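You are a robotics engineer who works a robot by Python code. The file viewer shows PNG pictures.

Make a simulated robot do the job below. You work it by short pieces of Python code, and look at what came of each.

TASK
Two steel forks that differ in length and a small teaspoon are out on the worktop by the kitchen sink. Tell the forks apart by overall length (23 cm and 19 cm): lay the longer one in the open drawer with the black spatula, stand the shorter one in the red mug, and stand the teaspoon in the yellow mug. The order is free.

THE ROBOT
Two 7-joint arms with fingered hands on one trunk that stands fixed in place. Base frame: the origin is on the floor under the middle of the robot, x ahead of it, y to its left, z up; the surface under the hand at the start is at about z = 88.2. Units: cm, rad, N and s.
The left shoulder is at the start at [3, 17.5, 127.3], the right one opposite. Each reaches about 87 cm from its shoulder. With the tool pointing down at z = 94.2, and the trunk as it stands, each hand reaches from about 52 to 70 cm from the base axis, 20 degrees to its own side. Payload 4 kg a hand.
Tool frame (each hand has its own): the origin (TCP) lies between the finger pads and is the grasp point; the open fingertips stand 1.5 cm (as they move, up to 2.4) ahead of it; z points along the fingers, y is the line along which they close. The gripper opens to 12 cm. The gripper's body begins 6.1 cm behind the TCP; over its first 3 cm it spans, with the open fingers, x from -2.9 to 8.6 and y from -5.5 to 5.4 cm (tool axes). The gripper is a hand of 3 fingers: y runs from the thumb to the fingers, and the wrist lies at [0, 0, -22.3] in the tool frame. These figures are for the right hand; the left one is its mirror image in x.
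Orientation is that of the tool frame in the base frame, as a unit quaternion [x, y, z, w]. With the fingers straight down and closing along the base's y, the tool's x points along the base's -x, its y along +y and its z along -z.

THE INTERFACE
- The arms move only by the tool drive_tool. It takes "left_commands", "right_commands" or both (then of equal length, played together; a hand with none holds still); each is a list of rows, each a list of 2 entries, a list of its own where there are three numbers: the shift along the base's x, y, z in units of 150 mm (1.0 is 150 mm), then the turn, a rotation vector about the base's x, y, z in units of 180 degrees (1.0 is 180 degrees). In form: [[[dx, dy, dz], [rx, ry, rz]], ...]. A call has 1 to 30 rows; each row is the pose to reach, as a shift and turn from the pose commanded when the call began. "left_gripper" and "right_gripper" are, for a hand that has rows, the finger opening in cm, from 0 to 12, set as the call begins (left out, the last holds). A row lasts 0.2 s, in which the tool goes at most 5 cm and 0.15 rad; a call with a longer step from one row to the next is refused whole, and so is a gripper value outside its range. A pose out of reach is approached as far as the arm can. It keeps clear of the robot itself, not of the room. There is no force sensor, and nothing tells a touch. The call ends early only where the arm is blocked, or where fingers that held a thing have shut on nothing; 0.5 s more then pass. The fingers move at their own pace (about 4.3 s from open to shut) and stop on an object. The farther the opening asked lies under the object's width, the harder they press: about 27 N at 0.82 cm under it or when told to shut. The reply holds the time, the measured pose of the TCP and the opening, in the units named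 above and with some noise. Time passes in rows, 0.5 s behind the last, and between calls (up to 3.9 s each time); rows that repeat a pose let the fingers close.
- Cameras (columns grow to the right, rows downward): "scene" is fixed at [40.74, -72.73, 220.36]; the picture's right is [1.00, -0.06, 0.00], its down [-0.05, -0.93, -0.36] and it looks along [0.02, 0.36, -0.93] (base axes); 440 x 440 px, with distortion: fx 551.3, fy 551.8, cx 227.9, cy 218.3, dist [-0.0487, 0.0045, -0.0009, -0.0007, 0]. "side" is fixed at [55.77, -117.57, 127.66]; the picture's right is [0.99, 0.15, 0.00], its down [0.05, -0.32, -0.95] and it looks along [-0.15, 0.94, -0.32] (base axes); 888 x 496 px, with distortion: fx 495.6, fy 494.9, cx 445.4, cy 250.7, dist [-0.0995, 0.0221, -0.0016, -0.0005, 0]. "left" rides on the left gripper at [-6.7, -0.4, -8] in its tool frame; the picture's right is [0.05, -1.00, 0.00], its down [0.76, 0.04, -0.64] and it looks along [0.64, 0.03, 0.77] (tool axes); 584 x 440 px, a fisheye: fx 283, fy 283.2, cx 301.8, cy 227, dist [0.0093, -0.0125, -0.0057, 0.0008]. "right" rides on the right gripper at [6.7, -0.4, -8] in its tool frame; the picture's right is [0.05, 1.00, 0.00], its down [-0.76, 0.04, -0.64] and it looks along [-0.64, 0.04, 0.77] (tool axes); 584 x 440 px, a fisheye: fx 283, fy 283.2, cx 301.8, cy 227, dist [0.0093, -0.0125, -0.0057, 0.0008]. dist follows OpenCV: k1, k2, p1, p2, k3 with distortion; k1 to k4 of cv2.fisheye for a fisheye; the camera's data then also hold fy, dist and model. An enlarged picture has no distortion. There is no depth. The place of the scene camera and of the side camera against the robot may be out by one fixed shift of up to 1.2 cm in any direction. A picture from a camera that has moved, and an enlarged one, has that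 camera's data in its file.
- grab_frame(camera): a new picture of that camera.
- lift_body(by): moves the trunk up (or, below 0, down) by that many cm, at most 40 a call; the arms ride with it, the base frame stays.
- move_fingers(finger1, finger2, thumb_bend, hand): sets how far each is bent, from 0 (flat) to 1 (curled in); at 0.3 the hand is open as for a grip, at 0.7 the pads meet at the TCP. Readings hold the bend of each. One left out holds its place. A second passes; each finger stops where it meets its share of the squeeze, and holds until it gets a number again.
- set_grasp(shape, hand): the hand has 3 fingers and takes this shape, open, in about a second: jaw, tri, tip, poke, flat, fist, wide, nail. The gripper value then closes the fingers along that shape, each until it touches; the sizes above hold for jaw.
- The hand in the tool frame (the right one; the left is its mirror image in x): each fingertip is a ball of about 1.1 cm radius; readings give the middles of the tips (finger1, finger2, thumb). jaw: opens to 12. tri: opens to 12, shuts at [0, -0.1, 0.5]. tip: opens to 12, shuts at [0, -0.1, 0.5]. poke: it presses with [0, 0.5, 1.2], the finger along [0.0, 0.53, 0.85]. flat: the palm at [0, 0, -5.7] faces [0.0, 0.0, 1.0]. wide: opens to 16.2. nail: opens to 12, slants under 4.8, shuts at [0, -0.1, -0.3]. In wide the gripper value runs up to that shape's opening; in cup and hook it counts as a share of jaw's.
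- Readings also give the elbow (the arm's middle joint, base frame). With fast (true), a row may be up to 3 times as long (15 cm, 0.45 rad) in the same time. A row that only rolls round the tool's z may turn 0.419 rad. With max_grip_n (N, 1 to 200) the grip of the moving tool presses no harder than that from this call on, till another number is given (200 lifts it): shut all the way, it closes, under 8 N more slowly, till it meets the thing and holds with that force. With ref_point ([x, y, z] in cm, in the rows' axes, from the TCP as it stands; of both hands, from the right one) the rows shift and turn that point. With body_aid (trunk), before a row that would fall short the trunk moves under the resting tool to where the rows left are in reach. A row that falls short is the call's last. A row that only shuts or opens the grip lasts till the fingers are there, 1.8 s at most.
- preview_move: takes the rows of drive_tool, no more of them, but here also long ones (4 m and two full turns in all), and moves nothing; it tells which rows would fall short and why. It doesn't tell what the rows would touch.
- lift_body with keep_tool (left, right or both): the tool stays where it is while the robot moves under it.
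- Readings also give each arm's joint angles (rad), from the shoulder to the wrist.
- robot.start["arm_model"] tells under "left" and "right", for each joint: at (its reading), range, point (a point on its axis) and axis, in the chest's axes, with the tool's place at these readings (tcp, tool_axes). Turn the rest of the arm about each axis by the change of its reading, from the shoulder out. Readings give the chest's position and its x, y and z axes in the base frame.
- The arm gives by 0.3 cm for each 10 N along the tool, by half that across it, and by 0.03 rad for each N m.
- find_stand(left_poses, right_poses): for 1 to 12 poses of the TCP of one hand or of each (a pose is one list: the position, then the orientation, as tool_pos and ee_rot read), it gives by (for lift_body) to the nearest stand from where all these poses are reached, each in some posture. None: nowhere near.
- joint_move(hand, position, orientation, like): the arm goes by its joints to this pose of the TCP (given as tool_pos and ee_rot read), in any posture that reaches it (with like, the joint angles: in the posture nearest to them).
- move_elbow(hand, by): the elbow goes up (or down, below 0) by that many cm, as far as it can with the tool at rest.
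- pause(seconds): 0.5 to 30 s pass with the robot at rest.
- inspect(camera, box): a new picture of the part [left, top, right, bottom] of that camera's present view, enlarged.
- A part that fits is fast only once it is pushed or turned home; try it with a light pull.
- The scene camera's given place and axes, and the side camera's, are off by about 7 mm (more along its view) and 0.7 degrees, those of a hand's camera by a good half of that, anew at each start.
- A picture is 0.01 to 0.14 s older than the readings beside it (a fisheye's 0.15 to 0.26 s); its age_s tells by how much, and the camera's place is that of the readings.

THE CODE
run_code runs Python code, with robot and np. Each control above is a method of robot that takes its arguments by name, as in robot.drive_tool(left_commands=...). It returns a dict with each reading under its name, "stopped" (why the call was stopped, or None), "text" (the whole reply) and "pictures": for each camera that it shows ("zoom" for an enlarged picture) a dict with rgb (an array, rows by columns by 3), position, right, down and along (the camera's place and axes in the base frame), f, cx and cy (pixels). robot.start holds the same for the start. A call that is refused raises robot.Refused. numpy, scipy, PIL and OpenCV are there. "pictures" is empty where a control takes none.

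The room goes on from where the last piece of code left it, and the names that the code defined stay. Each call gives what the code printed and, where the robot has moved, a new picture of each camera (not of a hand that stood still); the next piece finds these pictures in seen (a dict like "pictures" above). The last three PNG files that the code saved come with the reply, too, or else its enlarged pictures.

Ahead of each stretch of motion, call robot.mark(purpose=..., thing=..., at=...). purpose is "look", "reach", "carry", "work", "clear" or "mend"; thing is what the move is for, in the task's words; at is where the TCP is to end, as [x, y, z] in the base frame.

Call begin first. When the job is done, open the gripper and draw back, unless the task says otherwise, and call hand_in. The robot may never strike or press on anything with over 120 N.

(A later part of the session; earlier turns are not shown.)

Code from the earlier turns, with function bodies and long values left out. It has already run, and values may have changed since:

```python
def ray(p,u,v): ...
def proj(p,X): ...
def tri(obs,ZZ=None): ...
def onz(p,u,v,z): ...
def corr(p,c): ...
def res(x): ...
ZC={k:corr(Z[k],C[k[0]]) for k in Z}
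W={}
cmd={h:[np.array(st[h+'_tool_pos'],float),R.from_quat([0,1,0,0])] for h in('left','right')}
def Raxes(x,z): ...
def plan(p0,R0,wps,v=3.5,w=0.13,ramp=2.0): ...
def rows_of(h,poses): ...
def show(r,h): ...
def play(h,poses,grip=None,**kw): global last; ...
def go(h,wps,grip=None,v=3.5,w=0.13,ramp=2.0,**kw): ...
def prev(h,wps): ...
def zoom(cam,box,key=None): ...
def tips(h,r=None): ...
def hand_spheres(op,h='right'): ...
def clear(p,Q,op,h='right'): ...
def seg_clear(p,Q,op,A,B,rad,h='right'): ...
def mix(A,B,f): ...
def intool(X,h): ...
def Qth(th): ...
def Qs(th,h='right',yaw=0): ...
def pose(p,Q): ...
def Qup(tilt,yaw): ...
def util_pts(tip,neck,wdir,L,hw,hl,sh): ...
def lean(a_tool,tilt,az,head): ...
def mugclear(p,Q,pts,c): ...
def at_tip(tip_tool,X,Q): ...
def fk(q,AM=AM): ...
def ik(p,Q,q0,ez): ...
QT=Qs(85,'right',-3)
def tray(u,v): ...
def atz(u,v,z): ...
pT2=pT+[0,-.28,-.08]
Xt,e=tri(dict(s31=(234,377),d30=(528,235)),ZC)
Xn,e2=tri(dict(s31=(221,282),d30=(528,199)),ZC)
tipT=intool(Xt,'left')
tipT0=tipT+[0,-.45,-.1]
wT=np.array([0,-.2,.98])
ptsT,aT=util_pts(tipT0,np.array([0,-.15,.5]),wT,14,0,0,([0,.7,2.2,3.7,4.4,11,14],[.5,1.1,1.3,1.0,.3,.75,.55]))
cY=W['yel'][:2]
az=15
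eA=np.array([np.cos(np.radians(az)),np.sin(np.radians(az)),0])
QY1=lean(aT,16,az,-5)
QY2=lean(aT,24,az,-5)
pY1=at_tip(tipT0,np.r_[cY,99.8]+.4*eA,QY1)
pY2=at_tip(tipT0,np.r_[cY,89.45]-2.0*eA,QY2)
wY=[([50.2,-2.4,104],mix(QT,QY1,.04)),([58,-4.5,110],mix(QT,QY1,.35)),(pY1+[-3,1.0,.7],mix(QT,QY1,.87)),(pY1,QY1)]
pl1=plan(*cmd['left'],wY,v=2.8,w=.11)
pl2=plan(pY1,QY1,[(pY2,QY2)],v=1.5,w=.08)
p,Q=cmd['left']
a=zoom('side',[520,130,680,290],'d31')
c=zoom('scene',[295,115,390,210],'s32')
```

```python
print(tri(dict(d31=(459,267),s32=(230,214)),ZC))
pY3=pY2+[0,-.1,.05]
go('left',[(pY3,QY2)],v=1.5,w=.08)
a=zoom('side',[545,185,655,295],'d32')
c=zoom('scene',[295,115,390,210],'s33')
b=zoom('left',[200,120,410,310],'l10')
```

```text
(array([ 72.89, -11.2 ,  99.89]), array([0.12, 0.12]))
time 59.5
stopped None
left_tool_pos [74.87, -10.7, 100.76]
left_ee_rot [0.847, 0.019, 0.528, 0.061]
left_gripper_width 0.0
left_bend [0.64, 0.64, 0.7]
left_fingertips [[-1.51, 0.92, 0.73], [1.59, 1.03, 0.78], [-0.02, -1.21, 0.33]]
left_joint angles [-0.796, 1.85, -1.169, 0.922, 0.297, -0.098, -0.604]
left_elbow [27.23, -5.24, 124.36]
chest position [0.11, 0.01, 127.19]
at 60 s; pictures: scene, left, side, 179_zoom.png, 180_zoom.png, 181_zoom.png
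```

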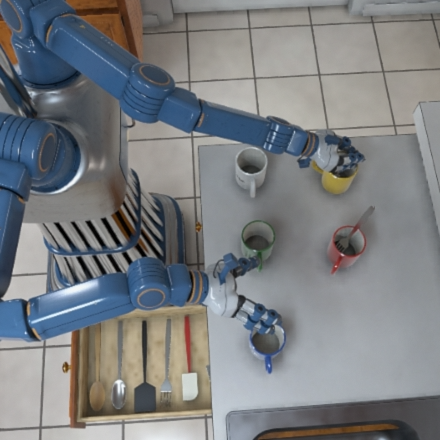

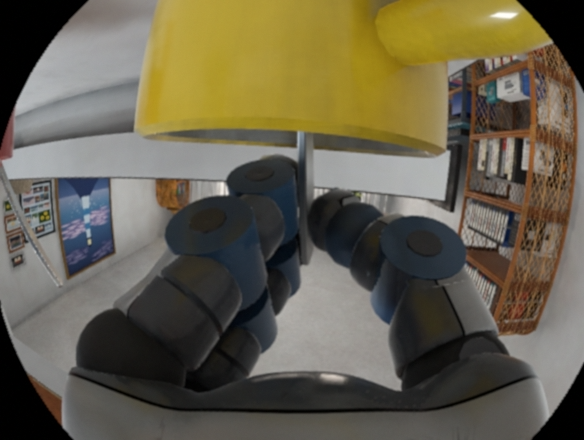

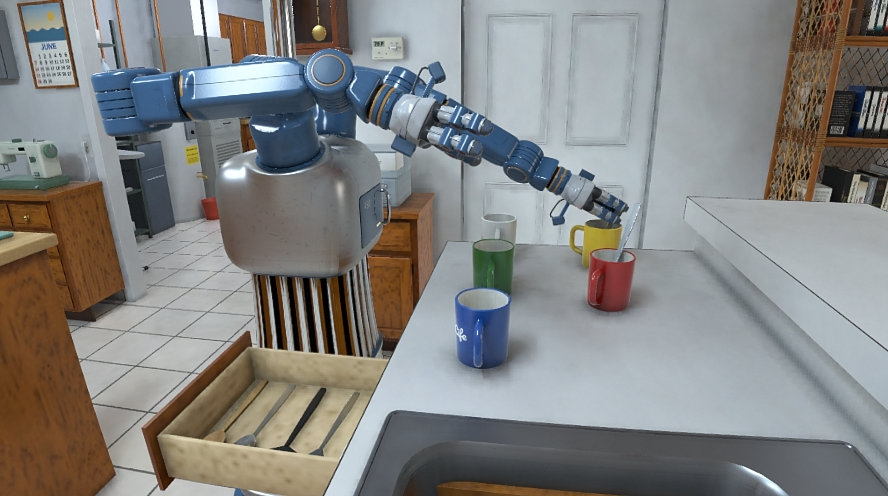

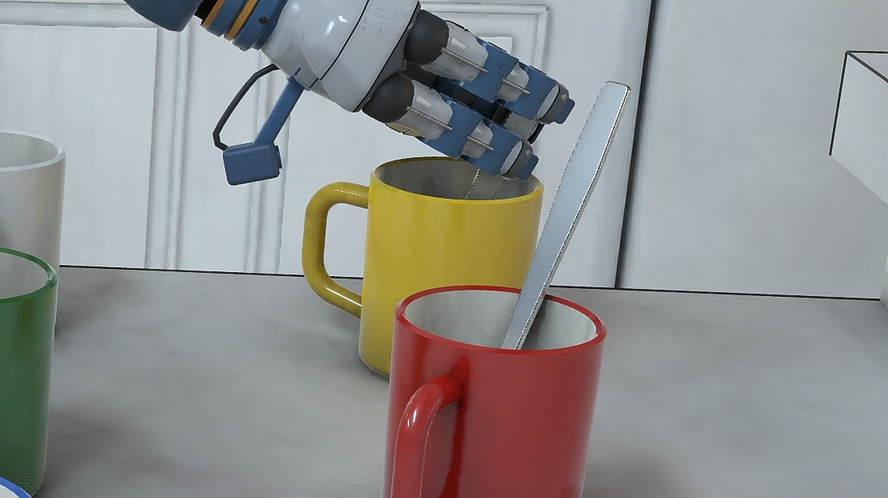

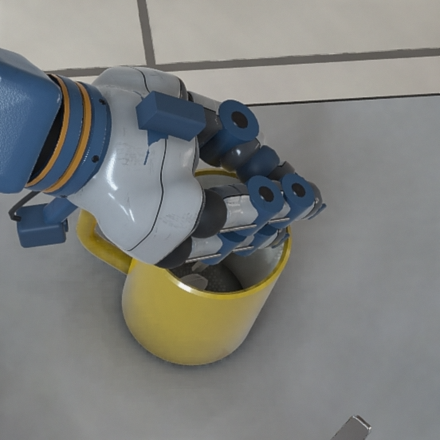

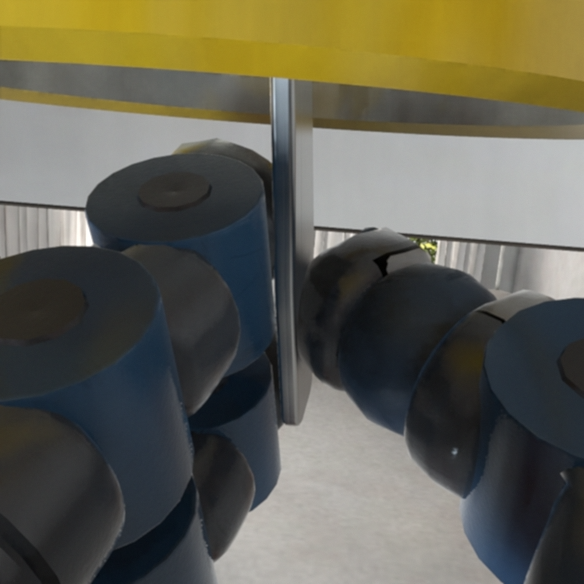

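```python
robot.mark(purpose='clear',thing='teaspoon',at=[60,0,118])
play('left',[tuple(cmd['left'])],grip=3.5)
a=zoom('side',[545,185,655,295],'d33')
c=zoom('scene',[295,115,390,210],'s34')
p,Q=cmd['left']
wOut=[(p+Q.apply([1.5,0,-4.5]),Q),([60,0,118],Q)]
plO=plan(p,Q,wOut,v=3)
print([clear(a,b,6,'left') for a,b in plO]);print(robot.preview_move(left_commands=rows_of('left',plO))['text'])
```

```text
time 61.1
stopped None
left_tool_pos [74.88, -10.7, 100.78]
left_ee_rot [0.847, 0.019, 0.528, 0.061]
left_gripper_width 3.39
left_bend [0.58, 0.58, 0.59]
left_fingertips [[-1.59, 2.79, 0.51], [1.55, 2.82, 0.47], [0.1, -2.83, 0.36]]
left_joint angles [-0.796, 1.85, -1.169, 0.923, 0.297, -0.098, -0.604]
left_elbow [27.77, -5.1, 124.44]
chest position [0.11, 0.02, 127.19]
[{'yel': 1.41}, {'yel': 2.73}, {}, {}, {}, {}, {}, {}, {}, {}, {}]
every row is in reach
left fingertips at the last pose, as now bent (base frame): [[59.7, -3.0, 116.8], [61.0, -2.7, 119.5], [60.5, 2.8, 117.5]]
at 61 s; pictures: scene, left, side, 184_zoom.png, 185_zoom.png
```

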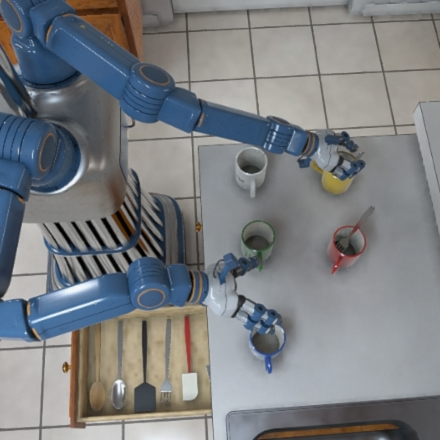

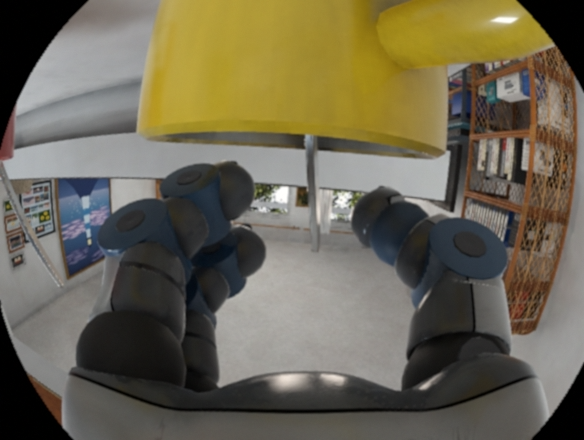

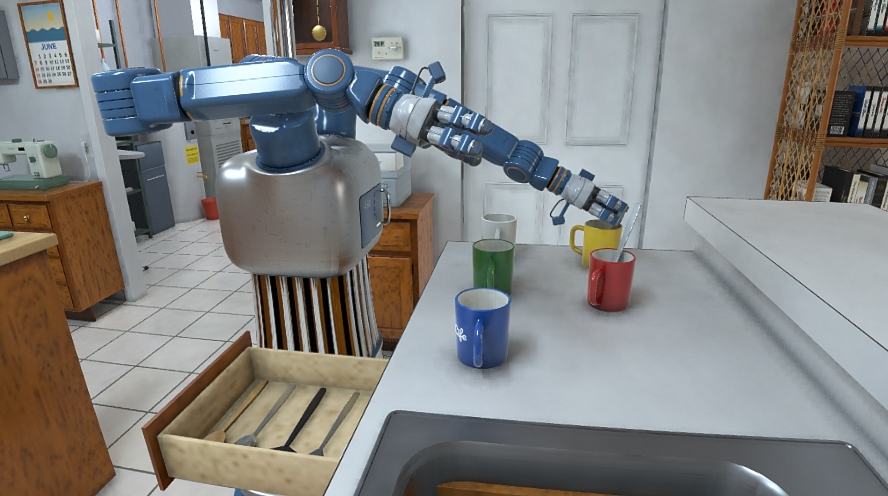

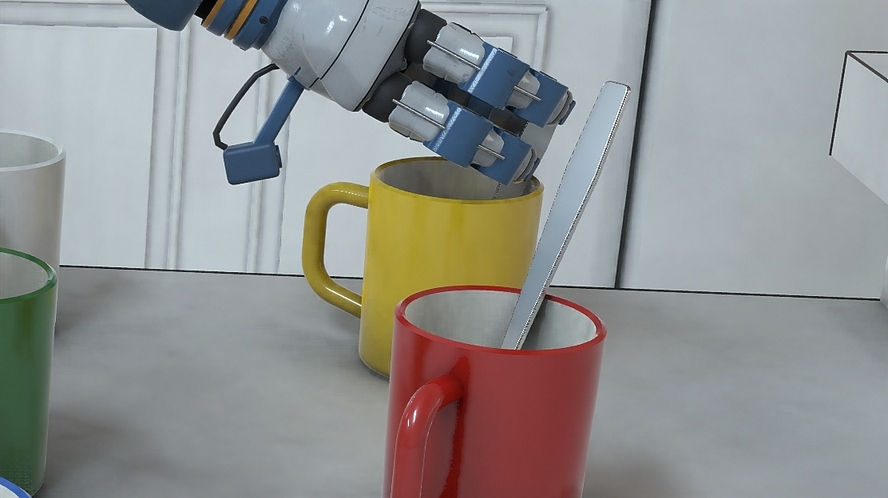

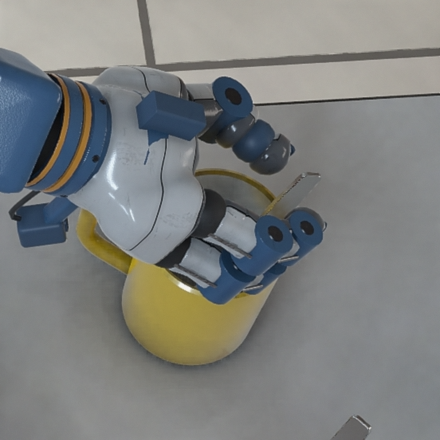

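```python
play('left',plan(*cmd['left'],wOut,v=2.4),grip=12)
a=zoom('side',[420,190,660,380],'d34')
c=zoom('scene',[225,135,395,385],'s35')
d=zoom('scene',[55,275,220,440],'s36')
```

```text
time 64.1
stopped None
left_tool_pos [60.01, -0.12, 118.01]
left_ee_rot [0.847, 0.019, 0.528, 0.061]
left_gripper_width 11.86
left_bend [0.3, 0.3, 0.28]
left_fingertips [[-1.47, 7.01, 0.54], [1.53, 7.06, 0.38], [0.04, -7.2, 0.36]]
left_joint angles [-1.19, 1.155, -1.073, 2.019, -0.079, -0.52, -0.684]
left_elbow [17.45, -4.47, 147.87]
chest position [0.09, 0.03, 127.19]
at 64 s; pictures: scene, left, side, 189_zoom.png, 190_zoom.png, 191_zoom.png
```

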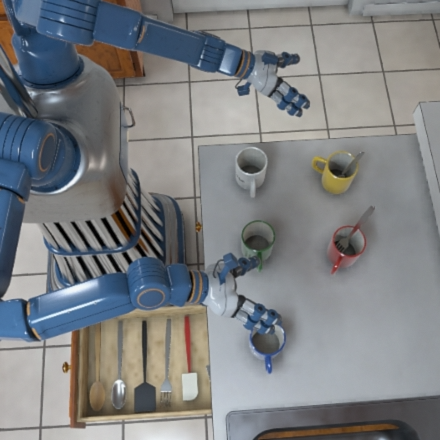

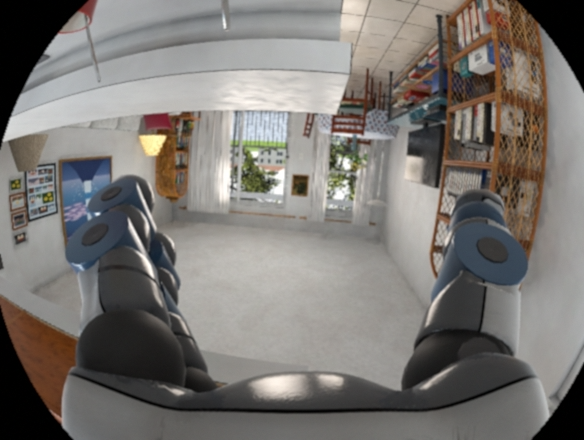

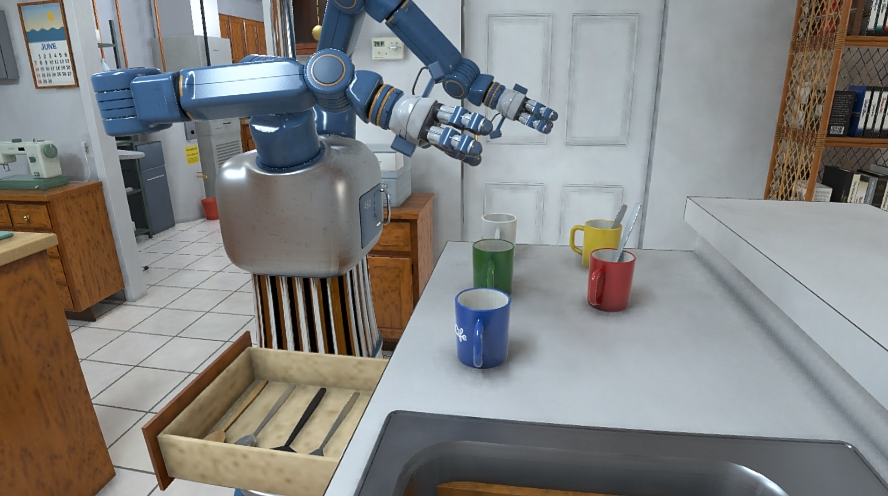

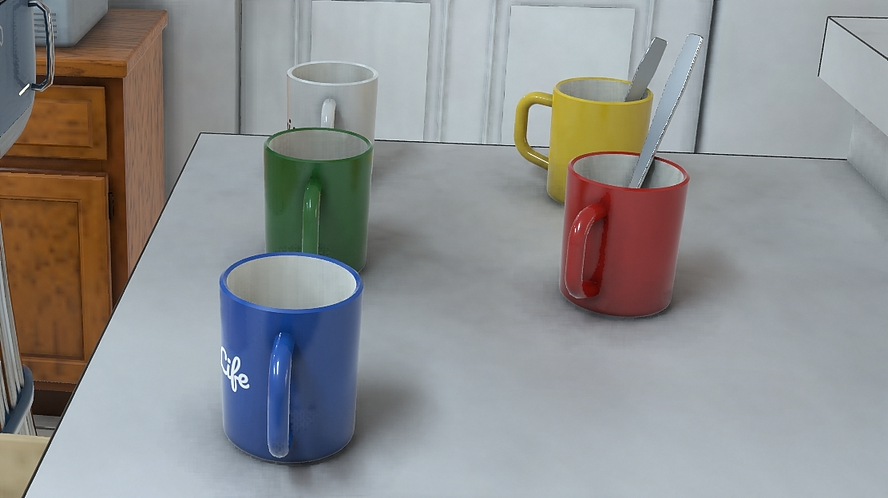

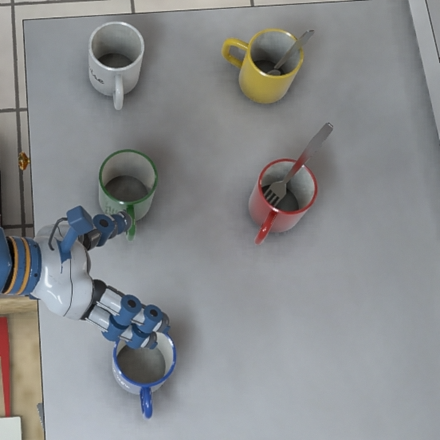

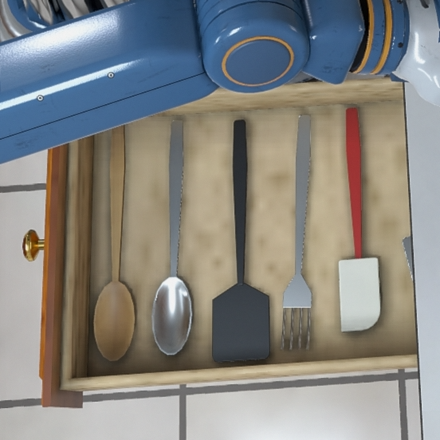

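Request:
hand_in()

```text
Handed in.
```

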